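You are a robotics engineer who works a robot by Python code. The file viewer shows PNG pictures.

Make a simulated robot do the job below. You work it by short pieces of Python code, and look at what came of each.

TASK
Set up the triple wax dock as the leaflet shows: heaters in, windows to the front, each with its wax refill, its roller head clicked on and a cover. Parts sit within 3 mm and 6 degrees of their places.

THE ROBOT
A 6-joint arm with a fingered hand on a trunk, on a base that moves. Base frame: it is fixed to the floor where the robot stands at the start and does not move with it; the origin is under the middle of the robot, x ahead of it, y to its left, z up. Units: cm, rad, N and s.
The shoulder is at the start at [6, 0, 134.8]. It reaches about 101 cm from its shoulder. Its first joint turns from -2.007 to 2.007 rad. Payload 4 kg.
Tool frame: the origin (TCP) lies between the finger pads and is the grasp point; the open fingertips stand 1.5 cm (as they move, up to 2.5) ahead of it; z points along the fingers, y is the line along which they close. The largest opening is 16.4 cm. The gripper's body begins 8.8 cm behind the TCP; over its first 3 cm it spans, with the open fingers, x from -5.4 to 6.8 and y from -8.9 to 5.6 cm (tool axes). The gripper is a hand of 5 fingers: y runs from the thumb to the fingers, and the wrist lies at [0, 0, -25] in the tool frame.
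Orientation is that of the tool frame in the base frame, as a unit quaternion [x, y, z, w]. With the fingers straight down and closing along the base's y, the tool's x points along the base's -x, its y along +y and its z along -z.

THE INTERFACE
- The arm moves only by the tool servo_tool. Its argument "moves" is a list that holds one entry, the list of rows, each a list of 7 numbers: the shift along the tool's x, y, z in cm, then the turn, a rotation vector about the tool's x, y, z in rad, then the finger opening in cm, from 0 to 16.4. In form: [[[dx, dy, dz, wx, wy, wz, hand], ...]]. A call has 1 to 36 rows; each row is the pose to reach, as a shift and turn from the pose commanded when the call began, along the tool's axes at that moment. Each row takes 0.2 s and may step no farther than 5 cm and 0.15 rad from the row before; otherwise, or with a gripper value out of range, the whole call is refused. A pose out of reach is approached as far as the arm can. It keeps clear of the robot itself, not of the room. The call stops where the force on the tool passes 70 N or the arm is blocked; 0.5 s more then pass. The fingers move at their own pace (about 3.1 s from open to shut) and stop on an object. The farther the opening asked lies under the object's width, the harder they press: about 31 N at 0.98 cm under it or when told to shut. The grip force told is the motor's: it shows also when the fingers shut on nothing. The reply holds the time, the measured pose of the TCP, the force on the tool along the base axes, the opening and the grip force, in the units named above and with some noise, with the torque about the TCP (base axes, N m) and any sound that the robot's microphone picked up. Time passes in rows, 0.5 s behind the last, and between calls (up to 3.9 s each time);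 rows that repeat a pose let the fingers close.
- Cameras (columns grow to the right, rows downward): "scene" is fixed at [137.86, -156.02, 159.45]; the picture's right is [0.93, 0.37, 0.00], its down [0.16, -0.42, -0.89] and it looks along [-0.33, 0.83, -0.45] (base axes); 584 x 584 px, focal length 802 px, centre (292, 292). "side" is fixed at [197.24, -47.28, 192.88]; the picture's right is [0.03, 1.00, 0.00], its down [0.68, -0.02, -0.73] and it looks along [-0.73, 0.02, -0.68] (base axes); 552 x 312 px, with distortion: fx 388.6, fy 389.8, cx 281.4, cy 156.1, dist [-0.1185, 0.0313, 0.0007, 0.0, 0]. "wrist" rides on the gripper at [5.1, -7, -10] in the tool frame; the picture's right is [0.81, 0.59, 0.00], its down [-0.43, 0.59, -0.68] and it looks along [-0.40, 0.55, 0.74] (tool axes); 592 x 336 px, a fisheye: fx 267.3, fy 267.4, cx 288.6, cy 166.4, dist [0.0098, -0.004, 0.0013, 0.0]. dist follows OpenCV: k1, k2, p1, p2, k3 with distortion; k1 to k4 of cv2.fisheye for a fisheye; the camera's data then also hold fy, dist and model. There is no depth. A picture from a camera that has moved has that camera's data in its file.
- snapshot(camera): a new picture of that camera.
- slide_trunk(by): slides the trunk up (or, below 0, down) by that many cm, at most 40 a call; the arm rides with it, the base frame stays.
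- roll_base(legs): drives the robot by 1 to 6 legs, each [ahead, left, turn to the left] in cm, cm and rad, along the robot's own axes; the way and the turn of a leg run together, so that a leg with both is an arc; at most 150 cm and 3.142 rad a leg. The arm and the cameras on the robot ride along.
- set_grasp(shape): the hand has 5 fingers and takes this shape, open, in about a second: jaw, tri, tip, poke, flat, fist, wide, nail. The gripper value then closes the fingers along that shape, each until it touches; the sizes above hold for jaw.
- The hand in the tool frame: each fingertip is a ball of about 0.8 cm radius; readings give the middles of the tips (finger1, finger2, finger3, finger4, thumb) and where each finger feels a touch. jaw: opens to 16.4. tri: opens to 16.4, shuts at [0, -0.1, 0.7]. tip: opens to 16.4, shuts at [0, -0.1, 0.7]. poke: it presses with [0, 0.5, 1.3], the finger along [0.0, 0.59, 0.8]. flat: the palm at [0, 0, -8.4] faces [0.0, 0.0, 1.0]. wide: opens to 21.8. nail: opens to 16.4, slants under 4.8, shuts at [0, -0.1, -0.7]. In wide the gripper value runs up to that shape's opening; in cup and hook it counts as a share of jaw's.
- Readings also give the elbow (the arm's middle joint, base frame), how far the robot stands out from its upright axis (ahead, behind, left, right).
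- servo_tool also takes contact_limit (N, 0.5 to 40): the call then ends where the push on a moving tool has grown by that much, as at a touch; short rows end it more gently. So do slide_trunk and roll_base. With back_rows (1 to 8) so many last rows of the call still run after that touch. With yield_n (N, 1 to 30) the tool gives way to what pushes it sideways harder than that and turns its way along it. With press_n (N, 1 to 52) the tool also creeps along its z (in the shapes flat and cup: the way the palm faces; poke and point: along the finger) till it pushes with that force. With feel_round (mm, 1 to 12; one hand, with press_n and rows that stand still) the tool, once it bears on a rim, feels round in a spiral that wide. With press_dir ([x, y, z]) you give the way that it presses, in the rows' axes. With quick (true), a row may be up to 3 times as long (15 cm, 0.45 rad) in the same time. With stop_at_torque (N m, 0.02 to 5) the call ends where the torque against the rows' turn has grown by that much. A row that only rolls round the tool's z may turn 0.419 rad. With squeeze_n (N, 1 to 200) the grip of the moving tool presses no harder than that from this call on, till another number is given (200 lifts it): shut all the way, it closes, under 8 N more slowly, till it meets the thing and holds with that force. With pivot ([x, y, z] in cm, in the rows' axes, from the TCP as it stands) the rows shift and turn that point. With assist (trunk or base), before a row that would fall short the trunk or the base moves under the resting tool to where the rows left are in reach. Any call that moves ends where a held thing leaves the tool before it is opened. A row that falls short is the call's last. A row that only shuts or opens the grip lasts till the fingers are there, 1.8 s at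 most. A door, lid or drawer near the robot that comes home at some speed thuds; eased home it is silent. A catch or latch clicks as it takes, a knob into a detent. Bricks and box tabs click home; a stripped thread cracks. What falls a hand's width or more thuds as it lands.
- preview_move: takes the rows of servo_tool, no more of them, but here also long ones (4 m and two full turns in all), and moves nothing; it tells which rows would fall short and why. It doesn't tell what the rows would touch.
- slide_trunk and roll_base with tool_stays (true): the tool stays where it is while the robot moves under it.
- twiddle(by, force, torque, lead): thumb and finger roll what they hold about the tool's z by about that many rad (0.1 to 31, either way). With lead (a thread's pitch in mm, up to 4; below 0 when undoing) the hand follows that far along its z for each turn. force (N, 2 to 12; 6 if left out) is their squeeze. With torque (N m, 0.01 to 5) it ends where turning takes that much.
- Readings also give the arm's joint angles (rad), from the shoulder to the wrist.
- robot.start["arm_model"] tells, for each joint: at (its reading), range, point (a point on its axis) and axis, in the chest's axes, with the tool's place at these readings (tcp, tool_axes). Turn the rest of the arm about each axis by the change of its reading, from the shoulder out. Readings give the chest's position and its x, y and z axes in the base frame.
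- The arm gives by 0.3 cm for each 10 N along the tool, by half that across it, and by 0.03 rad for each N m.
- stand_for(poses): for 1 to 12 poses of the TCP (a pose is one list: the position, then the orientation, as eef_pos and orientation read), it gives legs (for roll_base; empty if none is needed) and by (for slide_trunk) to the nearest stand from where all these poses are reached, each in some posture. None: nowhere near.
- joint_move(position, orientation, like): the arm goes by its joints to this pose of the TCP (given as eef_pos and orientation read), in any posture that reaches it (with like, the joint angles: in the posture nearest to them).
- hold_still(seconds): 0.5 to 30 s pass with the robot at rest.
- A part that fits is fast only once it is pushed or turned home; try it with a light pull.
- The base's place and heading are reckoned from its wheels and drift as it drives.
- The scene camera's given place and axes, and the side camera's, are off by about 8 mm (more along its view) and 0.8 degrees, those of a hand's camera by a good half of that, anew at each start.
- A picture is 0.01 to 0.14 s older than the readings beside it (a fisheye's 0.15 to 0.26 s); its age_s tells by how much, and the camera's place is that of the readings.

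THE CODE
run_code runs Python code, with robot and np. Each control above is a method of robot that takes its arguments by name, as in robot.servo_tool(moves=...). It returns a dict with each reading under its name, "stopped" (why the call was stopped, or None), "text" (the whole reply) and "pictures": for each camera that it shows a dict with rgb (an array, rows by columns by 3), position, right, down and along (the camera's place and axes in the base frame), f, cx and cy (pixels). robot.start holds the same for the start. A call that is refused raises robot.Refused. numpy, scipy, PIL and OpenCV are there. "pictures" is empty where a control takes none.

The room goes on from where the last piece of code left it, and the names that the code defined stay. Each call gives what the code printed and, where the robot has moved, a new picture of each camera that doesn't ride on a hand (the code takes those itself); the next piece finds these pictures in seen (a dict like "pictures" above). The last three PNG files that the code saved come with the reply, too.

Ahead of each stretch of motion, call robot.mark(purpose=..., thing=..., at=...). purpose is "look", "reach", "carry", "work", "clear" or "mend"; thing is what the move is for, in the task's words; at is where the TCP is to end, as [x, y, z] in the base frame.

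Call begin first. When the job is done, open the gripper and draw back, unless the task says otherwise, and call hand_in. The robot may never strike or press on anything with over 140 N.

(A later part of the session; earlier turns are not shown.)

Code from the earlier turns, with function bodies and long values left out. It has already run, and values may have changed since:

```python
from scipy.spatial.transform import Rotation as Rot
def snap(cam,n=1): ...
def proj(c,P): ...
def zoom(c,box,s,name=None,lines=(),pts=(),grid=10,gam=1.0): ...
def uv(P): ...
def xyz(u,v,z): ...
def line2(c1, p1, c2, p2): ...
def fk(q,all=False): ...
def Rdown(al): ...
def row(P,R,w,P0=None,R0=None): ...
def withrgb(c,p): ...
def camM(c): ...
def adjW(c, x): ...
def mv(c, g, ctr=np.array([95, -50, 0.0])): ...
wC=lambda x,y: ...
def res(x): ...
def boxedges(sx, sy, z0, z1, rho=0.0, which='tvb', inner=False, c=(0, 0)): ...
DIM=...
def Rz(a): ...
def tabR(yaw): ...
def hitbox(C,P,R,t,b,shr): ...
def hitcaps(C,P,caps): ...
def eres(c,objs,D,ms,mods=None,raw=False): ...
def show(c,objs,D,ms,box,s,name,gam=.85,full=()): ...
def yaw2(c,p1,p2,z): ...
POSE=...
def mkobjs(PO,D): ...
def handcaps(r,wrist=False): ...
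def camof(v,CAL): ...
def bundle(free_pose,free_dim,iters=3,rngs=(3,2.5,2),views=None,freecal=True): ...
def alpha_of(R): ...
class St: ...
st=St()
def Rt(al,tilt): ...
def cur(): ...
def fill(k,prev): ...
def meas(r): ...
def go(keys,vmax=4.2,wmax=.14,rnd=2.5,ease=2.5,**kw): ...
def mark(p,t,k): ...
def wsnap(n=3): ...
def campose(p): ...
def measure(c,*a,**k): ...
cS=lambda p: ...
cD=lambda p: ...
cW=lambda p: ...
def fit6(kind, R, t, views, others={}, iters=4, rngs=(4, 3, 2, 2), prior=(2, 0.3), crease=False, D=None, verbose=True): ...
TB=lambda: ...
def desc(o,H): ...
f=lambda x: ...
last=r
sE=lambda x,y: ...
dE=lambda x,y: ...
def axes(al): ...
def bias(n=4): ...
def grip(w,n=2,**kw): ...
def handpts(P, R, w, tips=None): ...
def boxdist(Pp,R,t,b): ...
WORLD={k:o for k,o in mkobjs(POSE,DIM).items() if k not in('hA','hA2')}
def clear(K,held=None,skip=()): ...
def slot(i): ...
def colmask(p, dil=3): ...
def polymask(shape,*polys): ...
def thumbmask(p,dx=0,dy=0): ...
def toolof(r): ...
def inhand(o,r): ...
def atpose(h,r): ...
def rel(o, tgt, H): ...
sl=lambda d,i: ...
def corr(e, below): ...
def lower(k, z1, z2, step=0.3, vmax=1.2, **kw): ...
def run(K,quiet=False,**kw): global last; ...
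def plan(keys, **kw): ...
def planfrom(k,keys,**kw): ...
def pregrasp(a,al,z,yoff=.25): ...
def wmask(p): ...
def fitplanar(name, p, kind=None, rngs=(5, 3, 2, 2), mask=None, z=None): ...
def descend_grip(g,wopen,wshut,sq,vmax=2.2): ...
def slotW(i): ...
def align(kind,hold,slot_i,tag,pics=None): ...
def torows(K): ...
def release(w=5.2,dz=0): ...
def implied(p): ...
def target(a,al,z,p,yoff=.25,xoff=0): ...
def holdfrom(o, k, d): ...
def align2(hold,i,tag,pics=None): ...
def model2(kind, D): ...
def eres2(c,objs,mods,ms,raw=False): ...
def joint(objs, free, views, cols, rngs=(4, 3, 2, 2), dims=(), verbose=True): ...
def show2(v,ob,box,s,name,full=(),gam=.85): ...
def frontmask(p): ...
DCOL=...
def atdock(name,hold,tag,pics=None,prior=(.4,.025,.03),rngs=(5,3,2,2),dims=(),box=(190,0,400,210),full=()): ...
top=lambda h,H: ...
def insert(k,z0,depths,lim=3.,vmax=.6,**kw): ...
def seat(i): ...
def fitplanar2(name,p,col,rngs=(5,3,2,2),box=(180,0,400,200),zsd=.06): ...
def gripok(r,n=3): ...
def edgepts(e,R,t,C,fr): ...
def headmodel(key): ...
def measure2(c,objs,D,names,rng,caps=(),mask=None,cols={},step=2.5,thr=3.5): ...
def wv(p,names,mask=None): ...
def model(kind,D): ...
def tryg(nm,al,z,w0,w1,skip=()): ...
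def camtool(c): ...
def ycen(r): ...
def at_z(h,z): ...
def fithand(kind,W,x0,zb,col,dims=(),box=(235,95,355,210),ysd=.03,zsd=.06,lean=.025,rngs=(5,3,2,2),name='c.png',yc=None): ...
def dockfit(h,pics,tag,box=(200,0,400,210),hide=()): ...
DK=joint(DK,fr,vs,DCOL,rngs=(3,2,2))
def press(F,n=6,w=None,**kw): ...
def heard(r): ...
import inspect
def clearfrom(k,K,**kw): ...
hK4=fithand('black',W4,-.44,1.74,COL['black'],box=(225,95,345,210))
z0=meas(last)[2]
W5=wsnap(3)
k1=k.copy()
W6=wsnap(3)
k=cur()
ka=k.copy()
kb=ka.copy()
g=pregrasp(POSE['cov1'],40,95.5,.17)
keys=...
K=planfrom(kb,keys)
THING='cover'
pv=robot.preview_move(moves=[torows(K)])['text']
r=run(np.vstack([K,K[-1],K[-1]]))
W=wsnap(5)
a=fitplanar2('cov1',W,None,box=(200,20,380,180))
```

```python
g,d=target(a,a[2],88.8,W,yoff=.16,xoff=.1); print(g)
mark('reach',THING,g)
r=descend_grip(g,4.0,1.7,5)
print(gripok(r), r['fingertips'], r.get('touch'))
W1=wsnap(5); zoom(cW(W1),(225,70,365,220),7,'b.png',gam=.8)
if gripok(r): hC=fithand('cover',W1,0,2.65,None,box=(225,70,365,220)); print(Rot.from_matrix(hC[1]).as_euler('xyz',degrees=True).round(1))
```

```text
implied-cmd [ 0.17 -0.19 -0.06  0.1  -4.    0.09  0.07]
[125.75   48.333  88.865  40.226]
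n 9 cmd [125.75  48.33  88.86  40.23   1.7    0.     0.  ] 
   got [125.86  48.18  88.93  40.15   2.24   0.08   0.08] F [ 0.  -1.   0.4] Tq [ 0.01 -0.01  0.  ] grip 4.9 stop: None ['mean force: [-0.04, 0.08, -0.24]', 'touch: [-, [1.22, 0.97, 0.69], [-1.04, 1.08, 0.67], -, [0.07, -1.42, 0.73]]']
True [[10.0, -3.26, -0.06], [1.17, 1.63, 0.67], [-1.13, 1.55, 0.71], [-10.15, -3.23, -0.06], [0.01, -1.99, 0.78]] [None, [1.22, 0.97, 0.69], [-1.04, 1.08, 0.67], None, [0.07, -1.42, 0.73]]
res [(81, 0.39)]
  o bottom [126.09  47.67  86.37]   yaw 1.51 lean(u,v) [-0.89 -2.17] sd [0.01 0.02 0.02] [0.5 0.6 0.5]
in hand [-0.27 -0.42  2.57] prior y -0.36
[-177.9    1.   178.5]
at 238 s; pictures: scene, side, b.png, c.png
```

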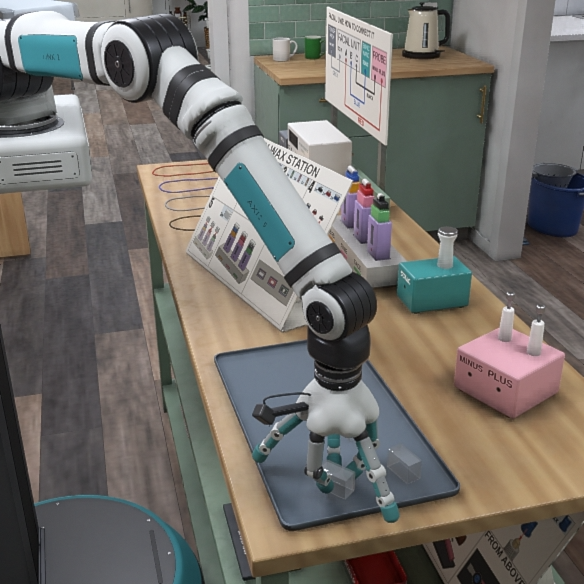

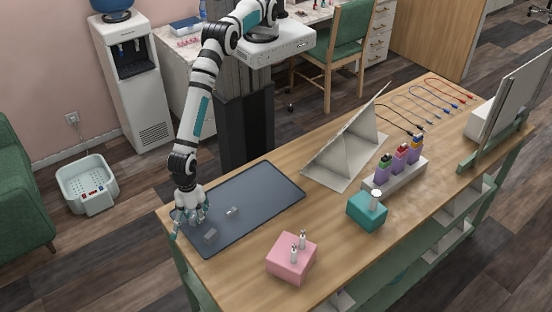

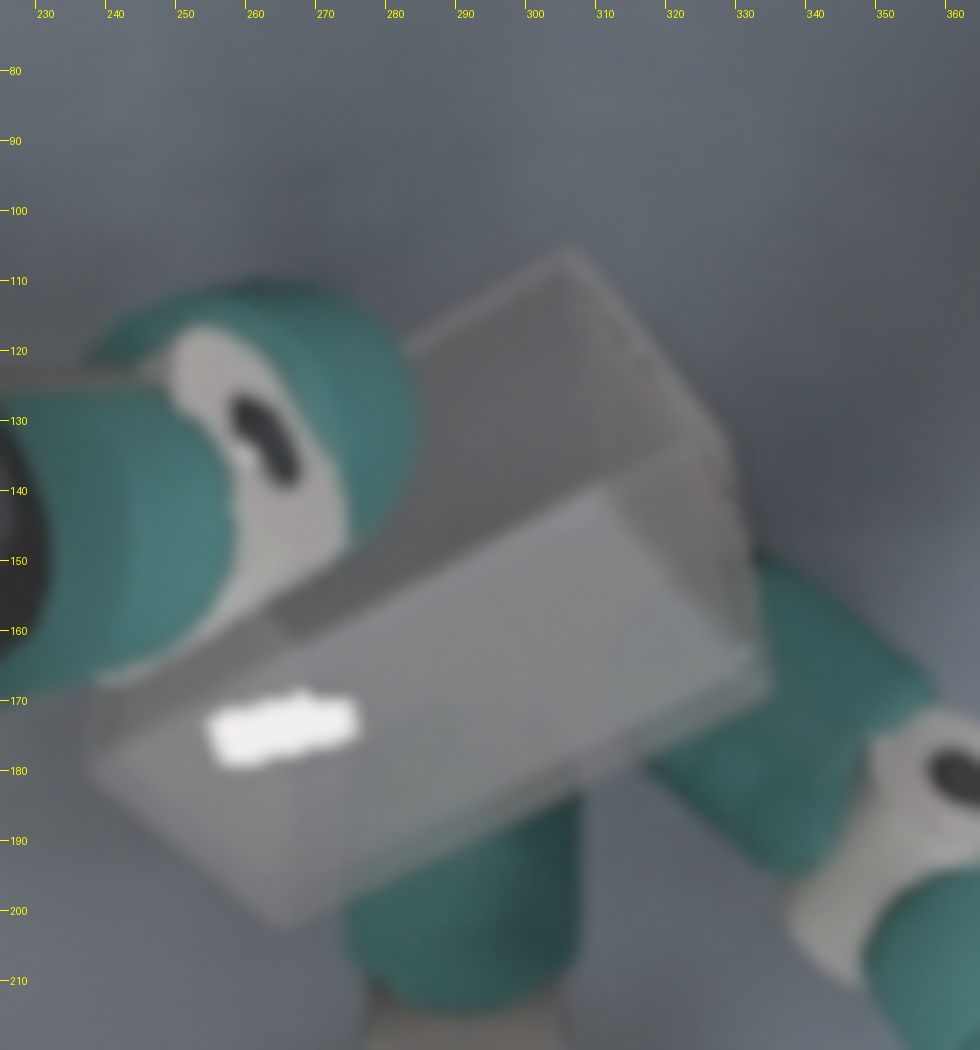

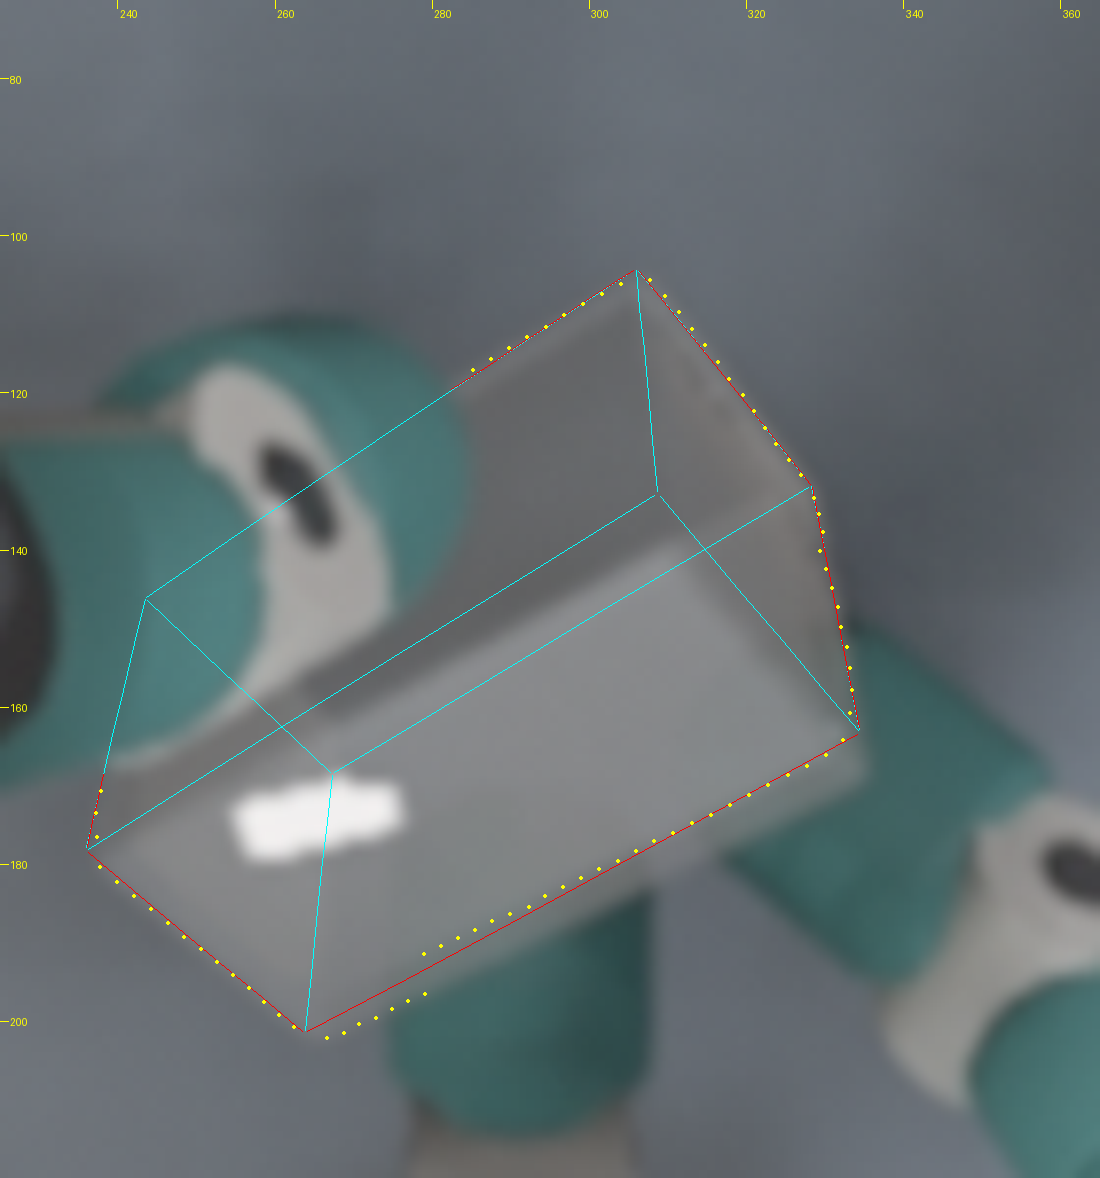

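```python
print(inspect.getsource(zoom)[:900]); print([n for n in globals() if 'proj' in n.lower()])
from scipy.optimize import least_squares
def toolcam(W):
    imp=implied(W); R,p=toolof(imp); c=cW(W); c['position']=R.T@(c['position']-p)
    for k in('right','down','along'): c[k]=R.T@c[k]
    return c
CT=toolcam(W1); print(CT['position'])
zoom(cW(W1),(230,95,345,210),10,'a.png',gam=1.3)
```

```text
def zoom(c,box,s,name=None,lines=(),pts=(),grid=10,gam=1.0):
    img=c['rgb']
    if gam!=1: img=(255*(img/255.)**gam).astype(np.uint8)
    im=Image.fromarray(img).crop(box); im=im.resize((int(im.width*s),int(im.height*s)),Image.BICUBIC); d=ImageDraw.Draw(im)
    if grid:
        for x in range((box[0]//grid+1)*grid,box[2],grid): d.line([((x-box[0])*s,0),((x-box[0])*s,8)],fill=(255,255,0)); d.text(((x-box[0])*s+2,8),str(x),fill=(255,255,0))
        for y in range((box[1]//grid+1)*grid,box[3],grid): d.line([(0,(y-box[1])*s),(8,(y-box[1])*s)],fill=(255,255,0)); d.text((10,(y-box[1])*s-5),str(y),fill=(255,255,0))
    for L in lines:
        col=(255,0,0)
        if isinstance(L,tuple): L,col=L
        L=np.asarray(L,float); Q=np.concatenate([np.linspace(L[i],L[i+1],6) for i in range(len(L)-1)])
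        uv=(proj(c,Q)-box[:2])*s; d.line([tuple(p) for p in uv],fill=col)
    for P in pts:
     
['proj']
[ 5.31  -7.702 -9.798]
at 238 s; pictures: a.png
```

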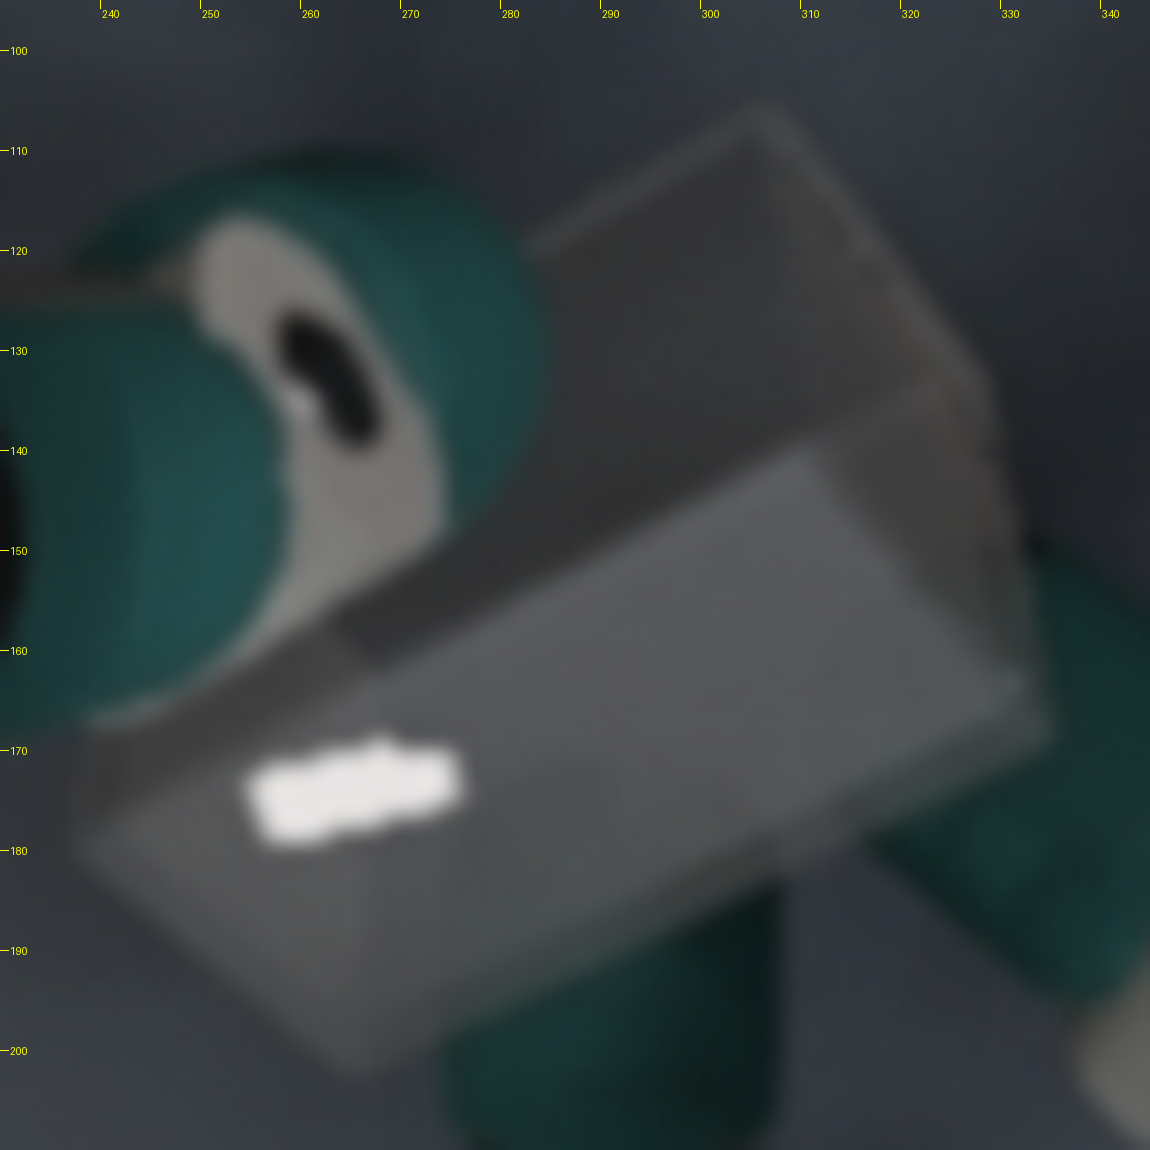

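```python
CORN=[((1,-1,0),(306.6,104.3)),((1,1,0),(329.2,132.8)),((1,1,1),(335.6,168.6)),((-1,1,1),(265.5,203.8)),((-1,-1,1),(236.8,179.8)),((1,-1,1),(310.8,137.5))]
def boxpt(p,s):
    x,y,zb,L,Wd,H,rx,ry,rz=p; return np.array([x,y,zb])+Rot.from_rotvec([rx,ry,rz]).apply([s[0]*L/2,s[1]*Wd/2,-s[2]*H])
def cornfit(CT,CORN,y0,zb0,dims=None):
    def f(p):
        r=[(proj(CT,boxpt(p,s)[None])[0]-q)/.8 for s,q in CORN]
        pr=[(p[1]-y0)/.04,(p[2]-zb0)/.1,p[6]/.01,p[7]/.01]
        if dims is not None: pr+=list((p[3:6]-dims)/.01)
        return np.r_[np.concatenate(r),pr]
    s=least_squares(f,[0,y0,zb0,4.5,2.3,2.9,0,0,0]); print(s.x[:6].round(2),np.degrees(s.x[6:]).round(1),'res',s.fun.round(1)); return s.x
p=cornfit(CT,CORN,-.36,2.65)
def boxlines(p): 
    return [[boxpt(p,s) for s in ((1,1,z),(1,-1,z),(-1,-1,z),(-1,1,z),(1,1,z))] for z in(0,1)]+[[boxpt(p,(a,b,0)),boxpt(p,(a,b,1))] for a in(-1,1) for b in(-1,1)]
zoom(CT,(230,95,345,210),9,'a.png',lines=boxlines(p))
print(ycen(W1['read']))
```

```text
[-0.24 -0.36  2.67  4.47  2.3   3.01] [-0.1 -0.1 -0.2] res [ 0.2  0.  -0.2  0.2  0.6 -0.  -0.1 -0.4 -0.   0.1 -0.4  0.2 -0.1  0.2 -0.1 -0.1]
(np.float64(-0.20000000000000007), -0.1975, np.float64(3.58))
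at 238 s; pictures: a.png
```

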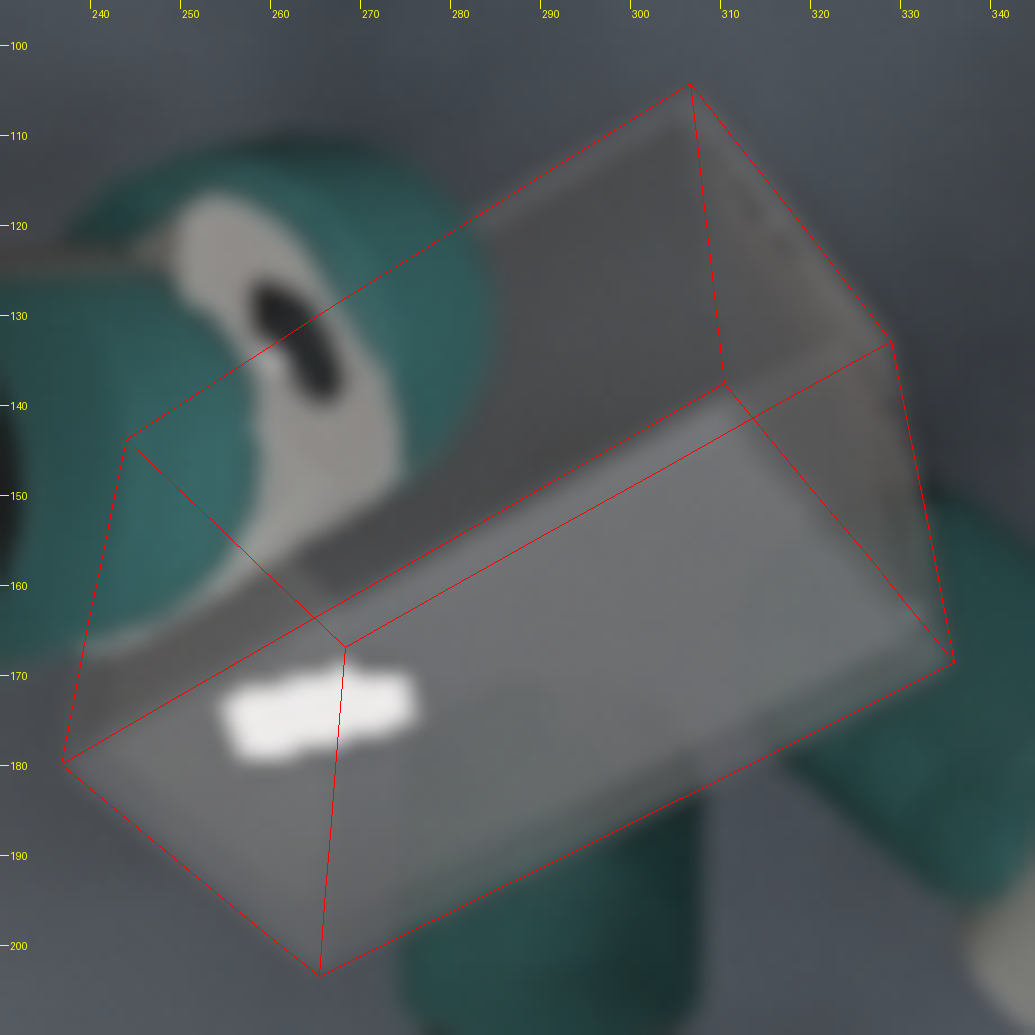

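```python
DIM.update(cL=4.47,cW=2.30,cH=3.01)
RF=np.diag([-1.,1.,-1.])
def hcov(p): return ('cover',Rot.from_rotvec(p[6:]).as_matrix()@RF,np.array(p[:3]))
hC=hcov(p); print(hC[1].round(2), hK4[1].round(2))
k=cur(); w=k[4]
hov=np.array([46.25,77.4,106.9,-0.5,w,0,0])
keys=[[k[0],k[1],95,k[3],w,0,0],[113,56,108,30,w,0,0],[88,74,117,5,w,0,0],[76,77.3,117,0,w,0,0],[52,77.4,113.5,-.5,w,0,0],[hov[0],hov[1],110.5,-.5,w,0,0],hov]
K=plan(keys); print(len(K)); clear(K,held=(5,2.3,-.4,2.7),skip=('cov1',))
pv=robot.preview_move(moves=[torows(K[:36])])['text']; print(pv.split('\n')[0])
assert len(K)<=34 and pv.startswith('every')
mark('carry',THING,hov)
r=run(np.vstack([K,K[-1],K[-1]])); print(gripok(r)); WORLD.pop('cov1')
W2=wsnap(5); S2=snap('scene',3); D2=snap('side',3)
DCOL['k3']=None
ob=dockfit(hC,(W2,S2,D2,r),'c1',box=(220,30,380,210)); e=rel(ob['held'],top(ob['k1'],0),0); print(e.round(2), rel(ob['held'],top(ob['r1'],DIM['rH']),0).round(2))
zoom(toolcam(W2),(225,60,350,210),8,'c.png',lines=boxlines(p))
```

```text
[[-1.  0.  0.]
 [ 0.  1. -0.]
 [-0. -0. -1.]] [[-1.   -0.01 -0.01]
 [-0.01  1.   -0.03]
 [ 0.01 -0.03 -1.  ]]
28
clearance {('part', 'k1+'): (0.9, [46.0, 77.0, 107.0]), ('hand', 'k1+'): (1.9, [46.0, 77.0, 107.0]), ('part', 'k1'): (2.1, [46.0, 77.0, 107.0]), ('part', 'r1+'): (2.7, [46.0, 77.0, 107.0]), ('hand', 'k2+'): (2.9, [46.0, 77.0, 107.0]), ('hand', 'k1'): (3.0, [46.0, 77.0, 107.0]), ('part', 'r1'): (3.4, [46.0, 77.0, 107.0])}
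every row is in reach
n 30 cmd [ 46.25  77.4  106.9   -0.5    1.7    0.     0.  ] 
   got [ 46.36  77.1  107.13  -0.4    2.41  -0.31   0.1 ] F [-0.4  0.1  0.2] Tq [-0.03 -0.02 -0.01] grip 5.3 stop: None ['mean force: [0.32, 0.25, 0.01]', 'touch: [-, [1.22, 0.96, 0.7], [-1.14, 1.0, 0.73], -, [-0.01, -1.43, 0.67]]']
True
tool [ 46.42  76.86 107.03  -0.5 ] cmd [ 46.25  77.4  106.9   -0.5 ]
[-0.14 -0.    3.31  0.17  0.03  0.08] [-0.2  -0.06  3.27  0.04 -0.07  0.06]
at 245 s; pictures: scene, side, a.png, b.png, c.png
```

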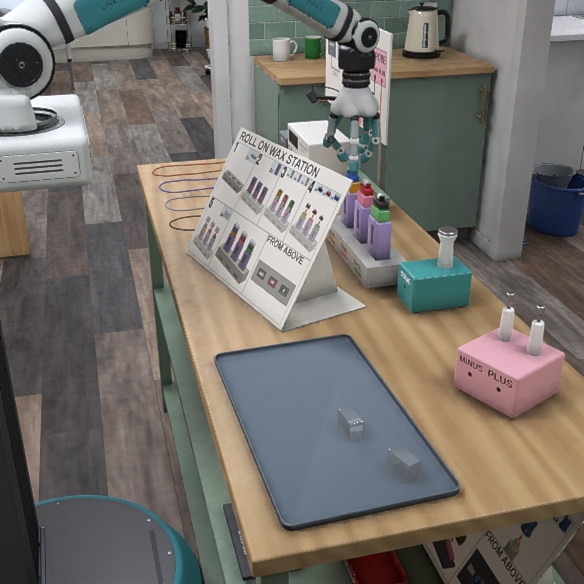

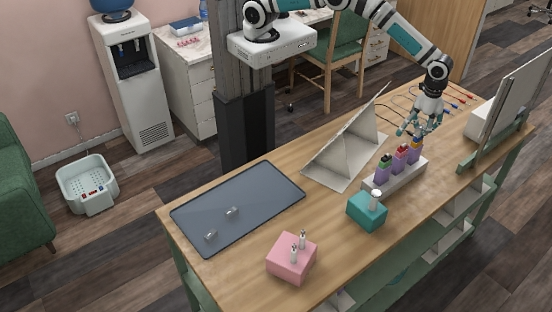

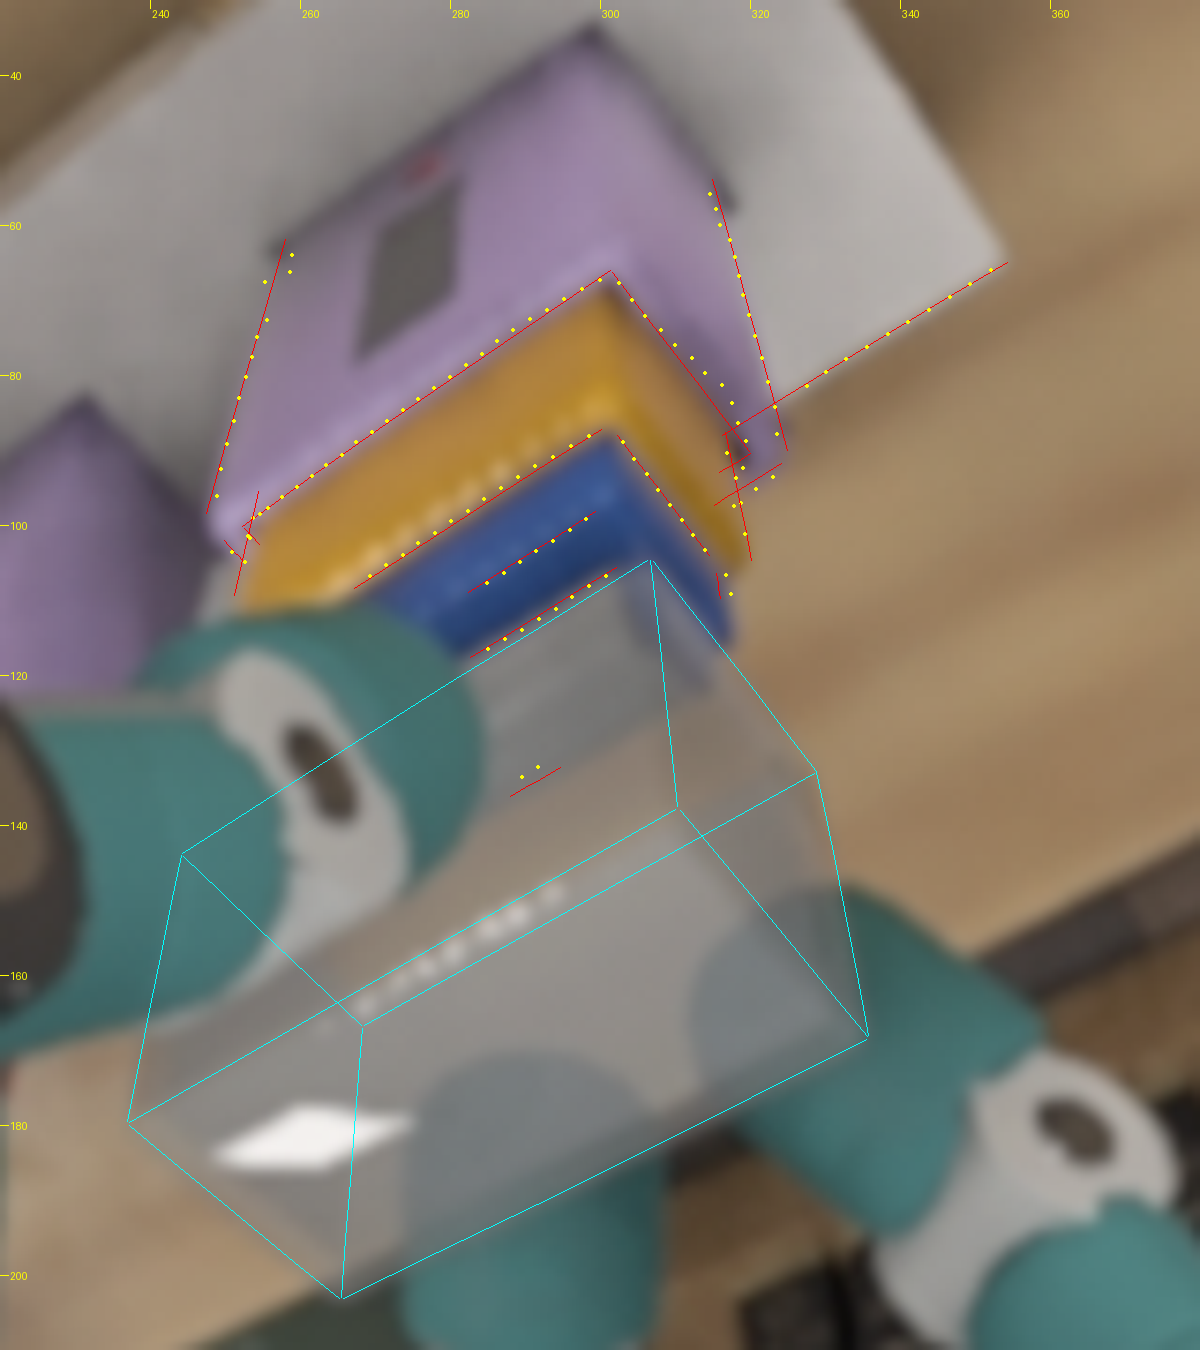

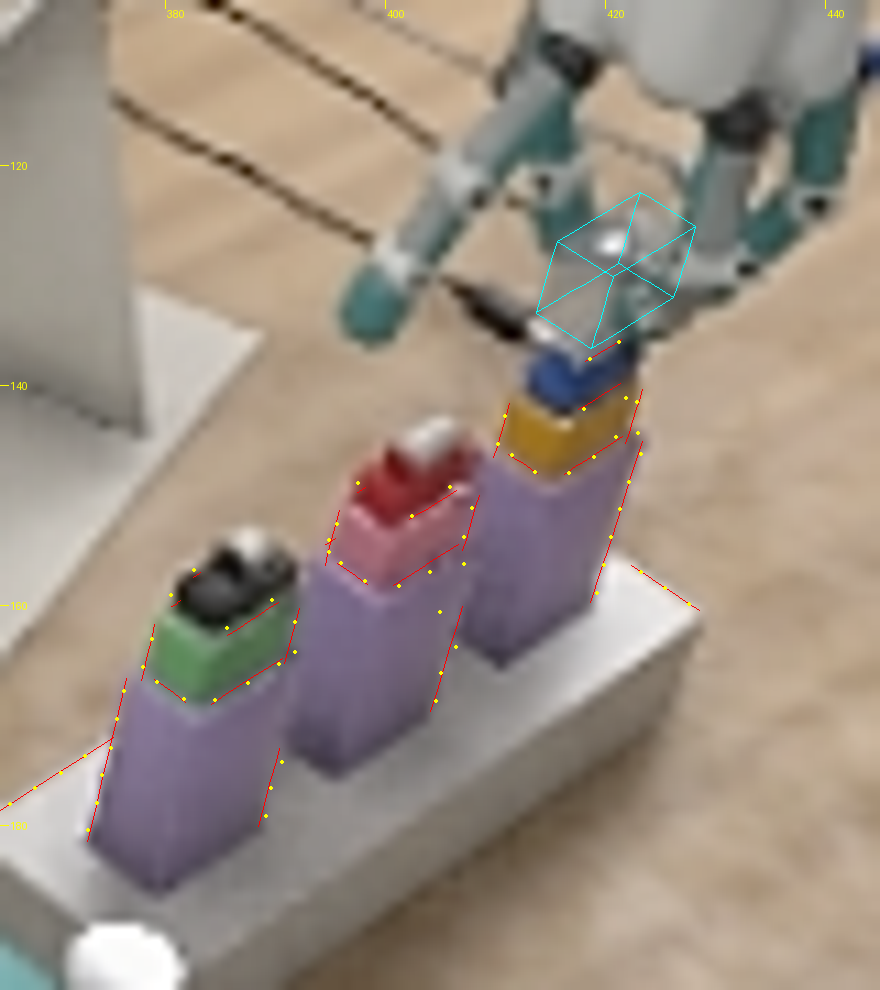

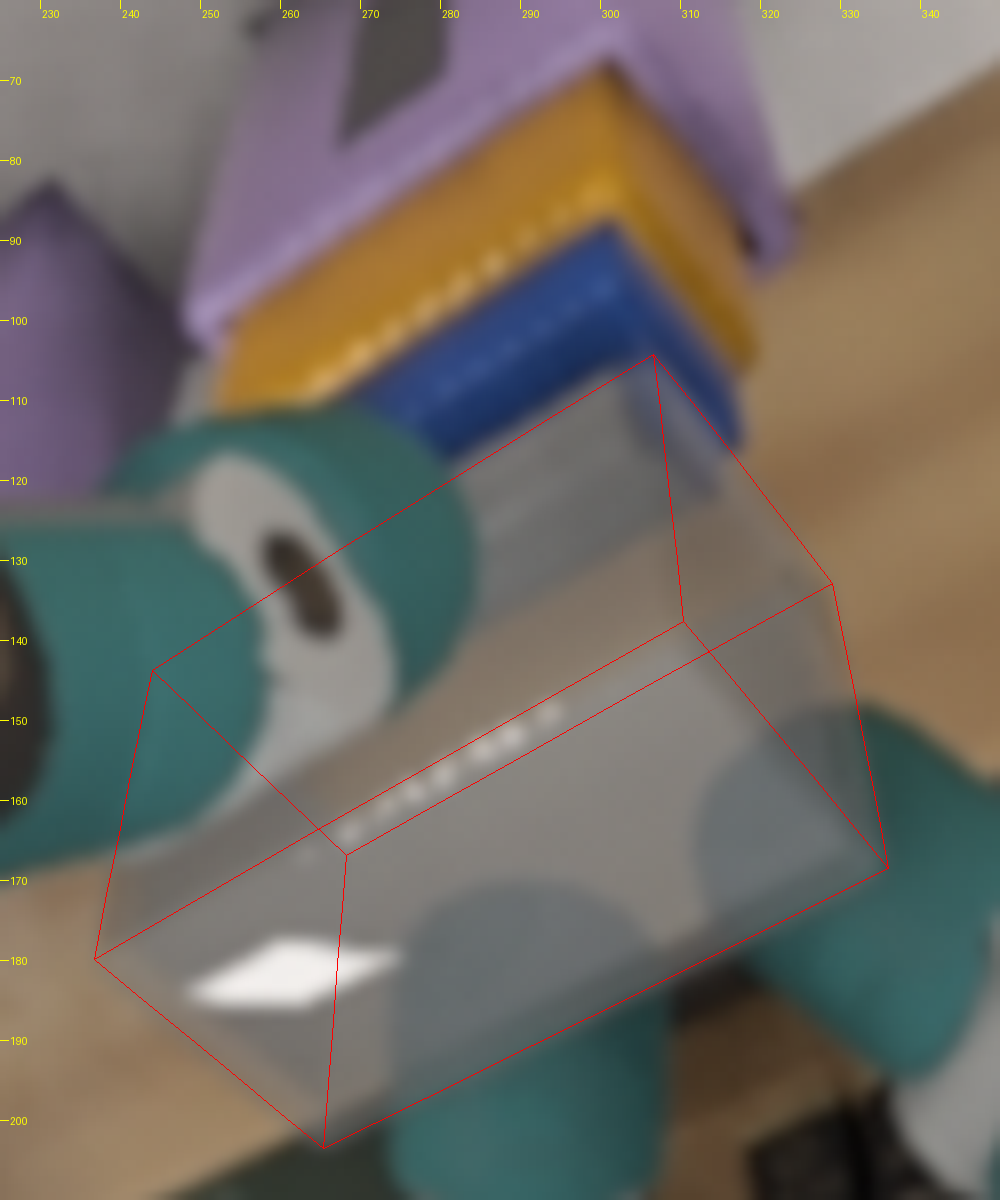

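```python
k=cur(); k[0]+=.06; k[1]+=.02
zs=[106.65,106.4,106.15,105.85,105.5,105.2,104.95,104.7,104.45,104.2,103.95,103.75,103.55,103.4,103.25]
K=np.tile(k,(len(zs),1)); K[:,2]=zs
r=run(K,contact_limit=2.2)
W4=wsnap(5); S4=snap('scene',3); D4=snap('side',3)
ob=dockfit(hC,(W4,S4,D4,r),'c1b',box=(220,30,380,210)); print(rel(ob['held'],top(ob['k1'],0),0).round(2), rel(ob['held'],top(ob['r1'],DIM['rH']),0).round(2))
zoom(toolcam(W4),(225,60,350,210),8,'c.png',lines=boxlines(p))
```

```text
n 15 cmd [ 46.31  77.42 104.76  -0.5    1.7    0.     0.  ] 
   got [ 46.47  77.2  104.86  -0.4    2.38  -0.31   0.1 ] F [-0.1  1.1  0.5] Tq [0.01 0.   0.01] grip 5.1 stop: stopped in row 9: the force on the tool changed by as much as was asked; the commanded pose now lies on the row's line, as far along as the tool got ['touch: [-, [1.2, 1.0, 0.71], [-1.15, 1.01, 0.76], -, [0.02, -1.44, 0.51]]']
tool [ 46.59  76.86 105.06  -0.37] cmd [ 46.31  77.42 104.76  -0.5 ]
[0.03 0.02 1.34 1.35 0.17 0.46] [0.02 0.02 1.31 0.21 0.2  0.41]
at 247 s; pictures: scene, side, a.png, b.png, c.png
```

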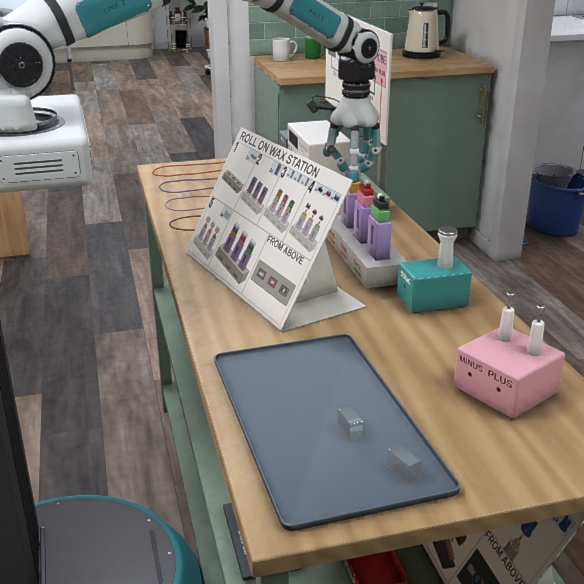

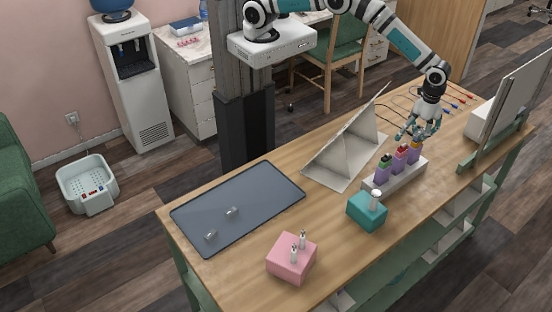

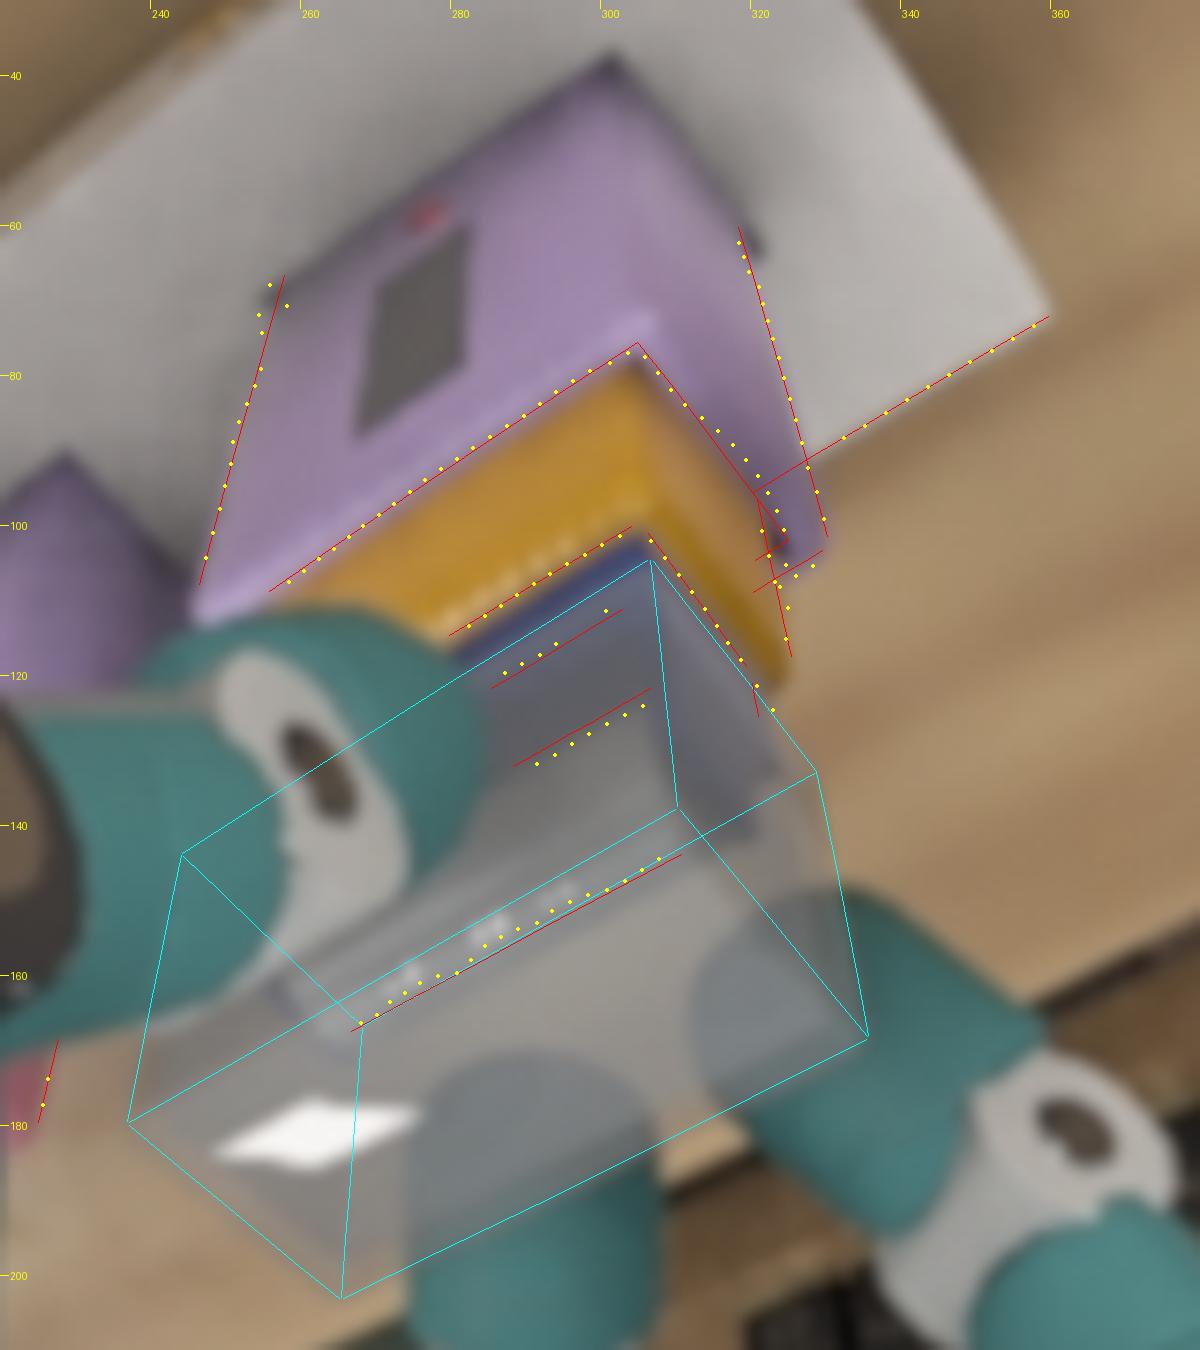

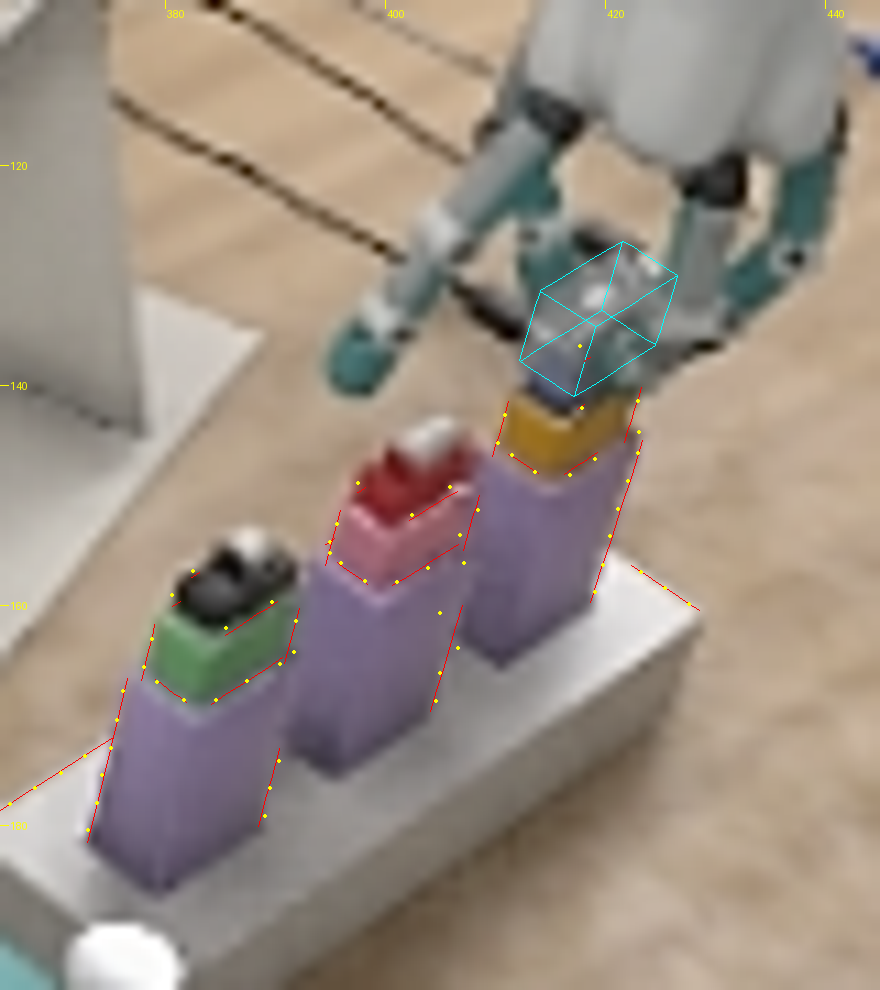

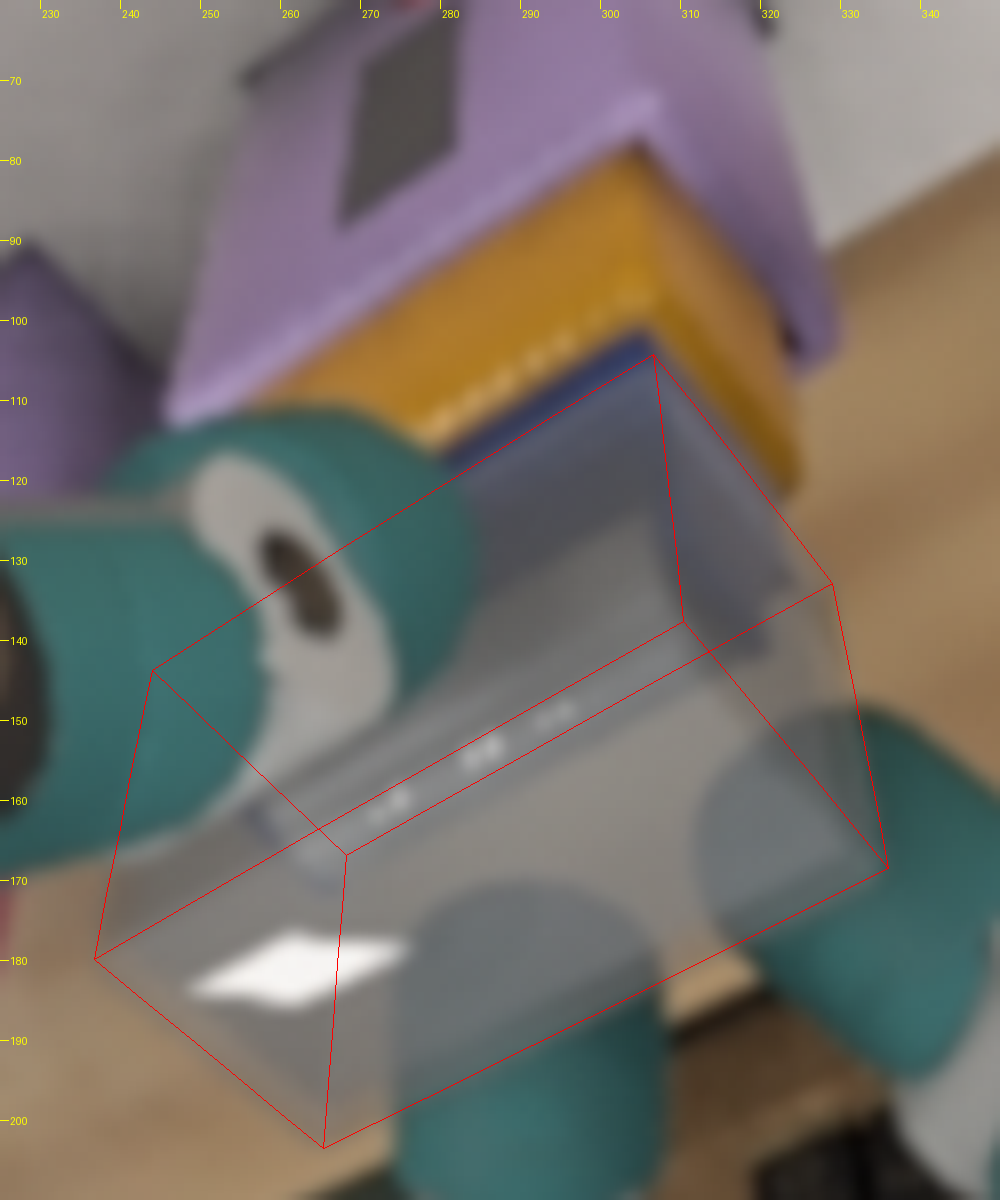

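```python
k=cur(); k[0]-=.06
zs=[104.65,104.5,104.35,104.2,104.05,103.9,103.75,103.6,103.45,103.3]
K=np.tile(k,(len(zs),1)); K[:,2]=zs
r=run(K,contact_limit=4)
W4=wsnap(5); S4=snap('scene',3); D4=snap('side',3)
ob=dockfit(hC,(W4,S4,D4,r),'c1c',box=(220,30,380,210)); print(rel(ob['held'],top(ob['k1'],0),0).round(2), rel(ob['held'],top(ob['r1'],DIM['rH']),0).round(2))
zoom(toolcam(W4),(225,60,350,210),8,'c.png',lines=boxlines(p)); zoom(toolcam(W4),(225,60,350,210),8,'a.png')
```

```text
n 10 cmd [ 46.25  77.42 103.77  -0.5    1.7    0.     0.  ] 
   got [ 46.08  77.2  103.87  -0.4    2.38  -0.31   0.1 ] F [-0.1 -0.1  2.2] Tq [ 0.04 -0.02 -0.02] grip 5.1 stop: stopped in row 10: the force on the tool changed by as much as was asked; the commanded pose now lies on the row's line, as far along as the tool got ['touch: [-, [1.2, 0.97, 0.59], [-1.27, 0.91, 0.67], -, [-0.02, -1.4, 0.7]]']
tool [ 46.49  77.06 103.71  -0.6 ] cmd [ 46.25  77.42 103.77  -0.5 ]
[ 0.02  0.2  -0.09 -0.88  0.14  0.21] [-0.1   0.2  -0.04 -0.07  0.02  0.24]
at 250 s; pictures: scene, side, b.png, c.png, a.png
```

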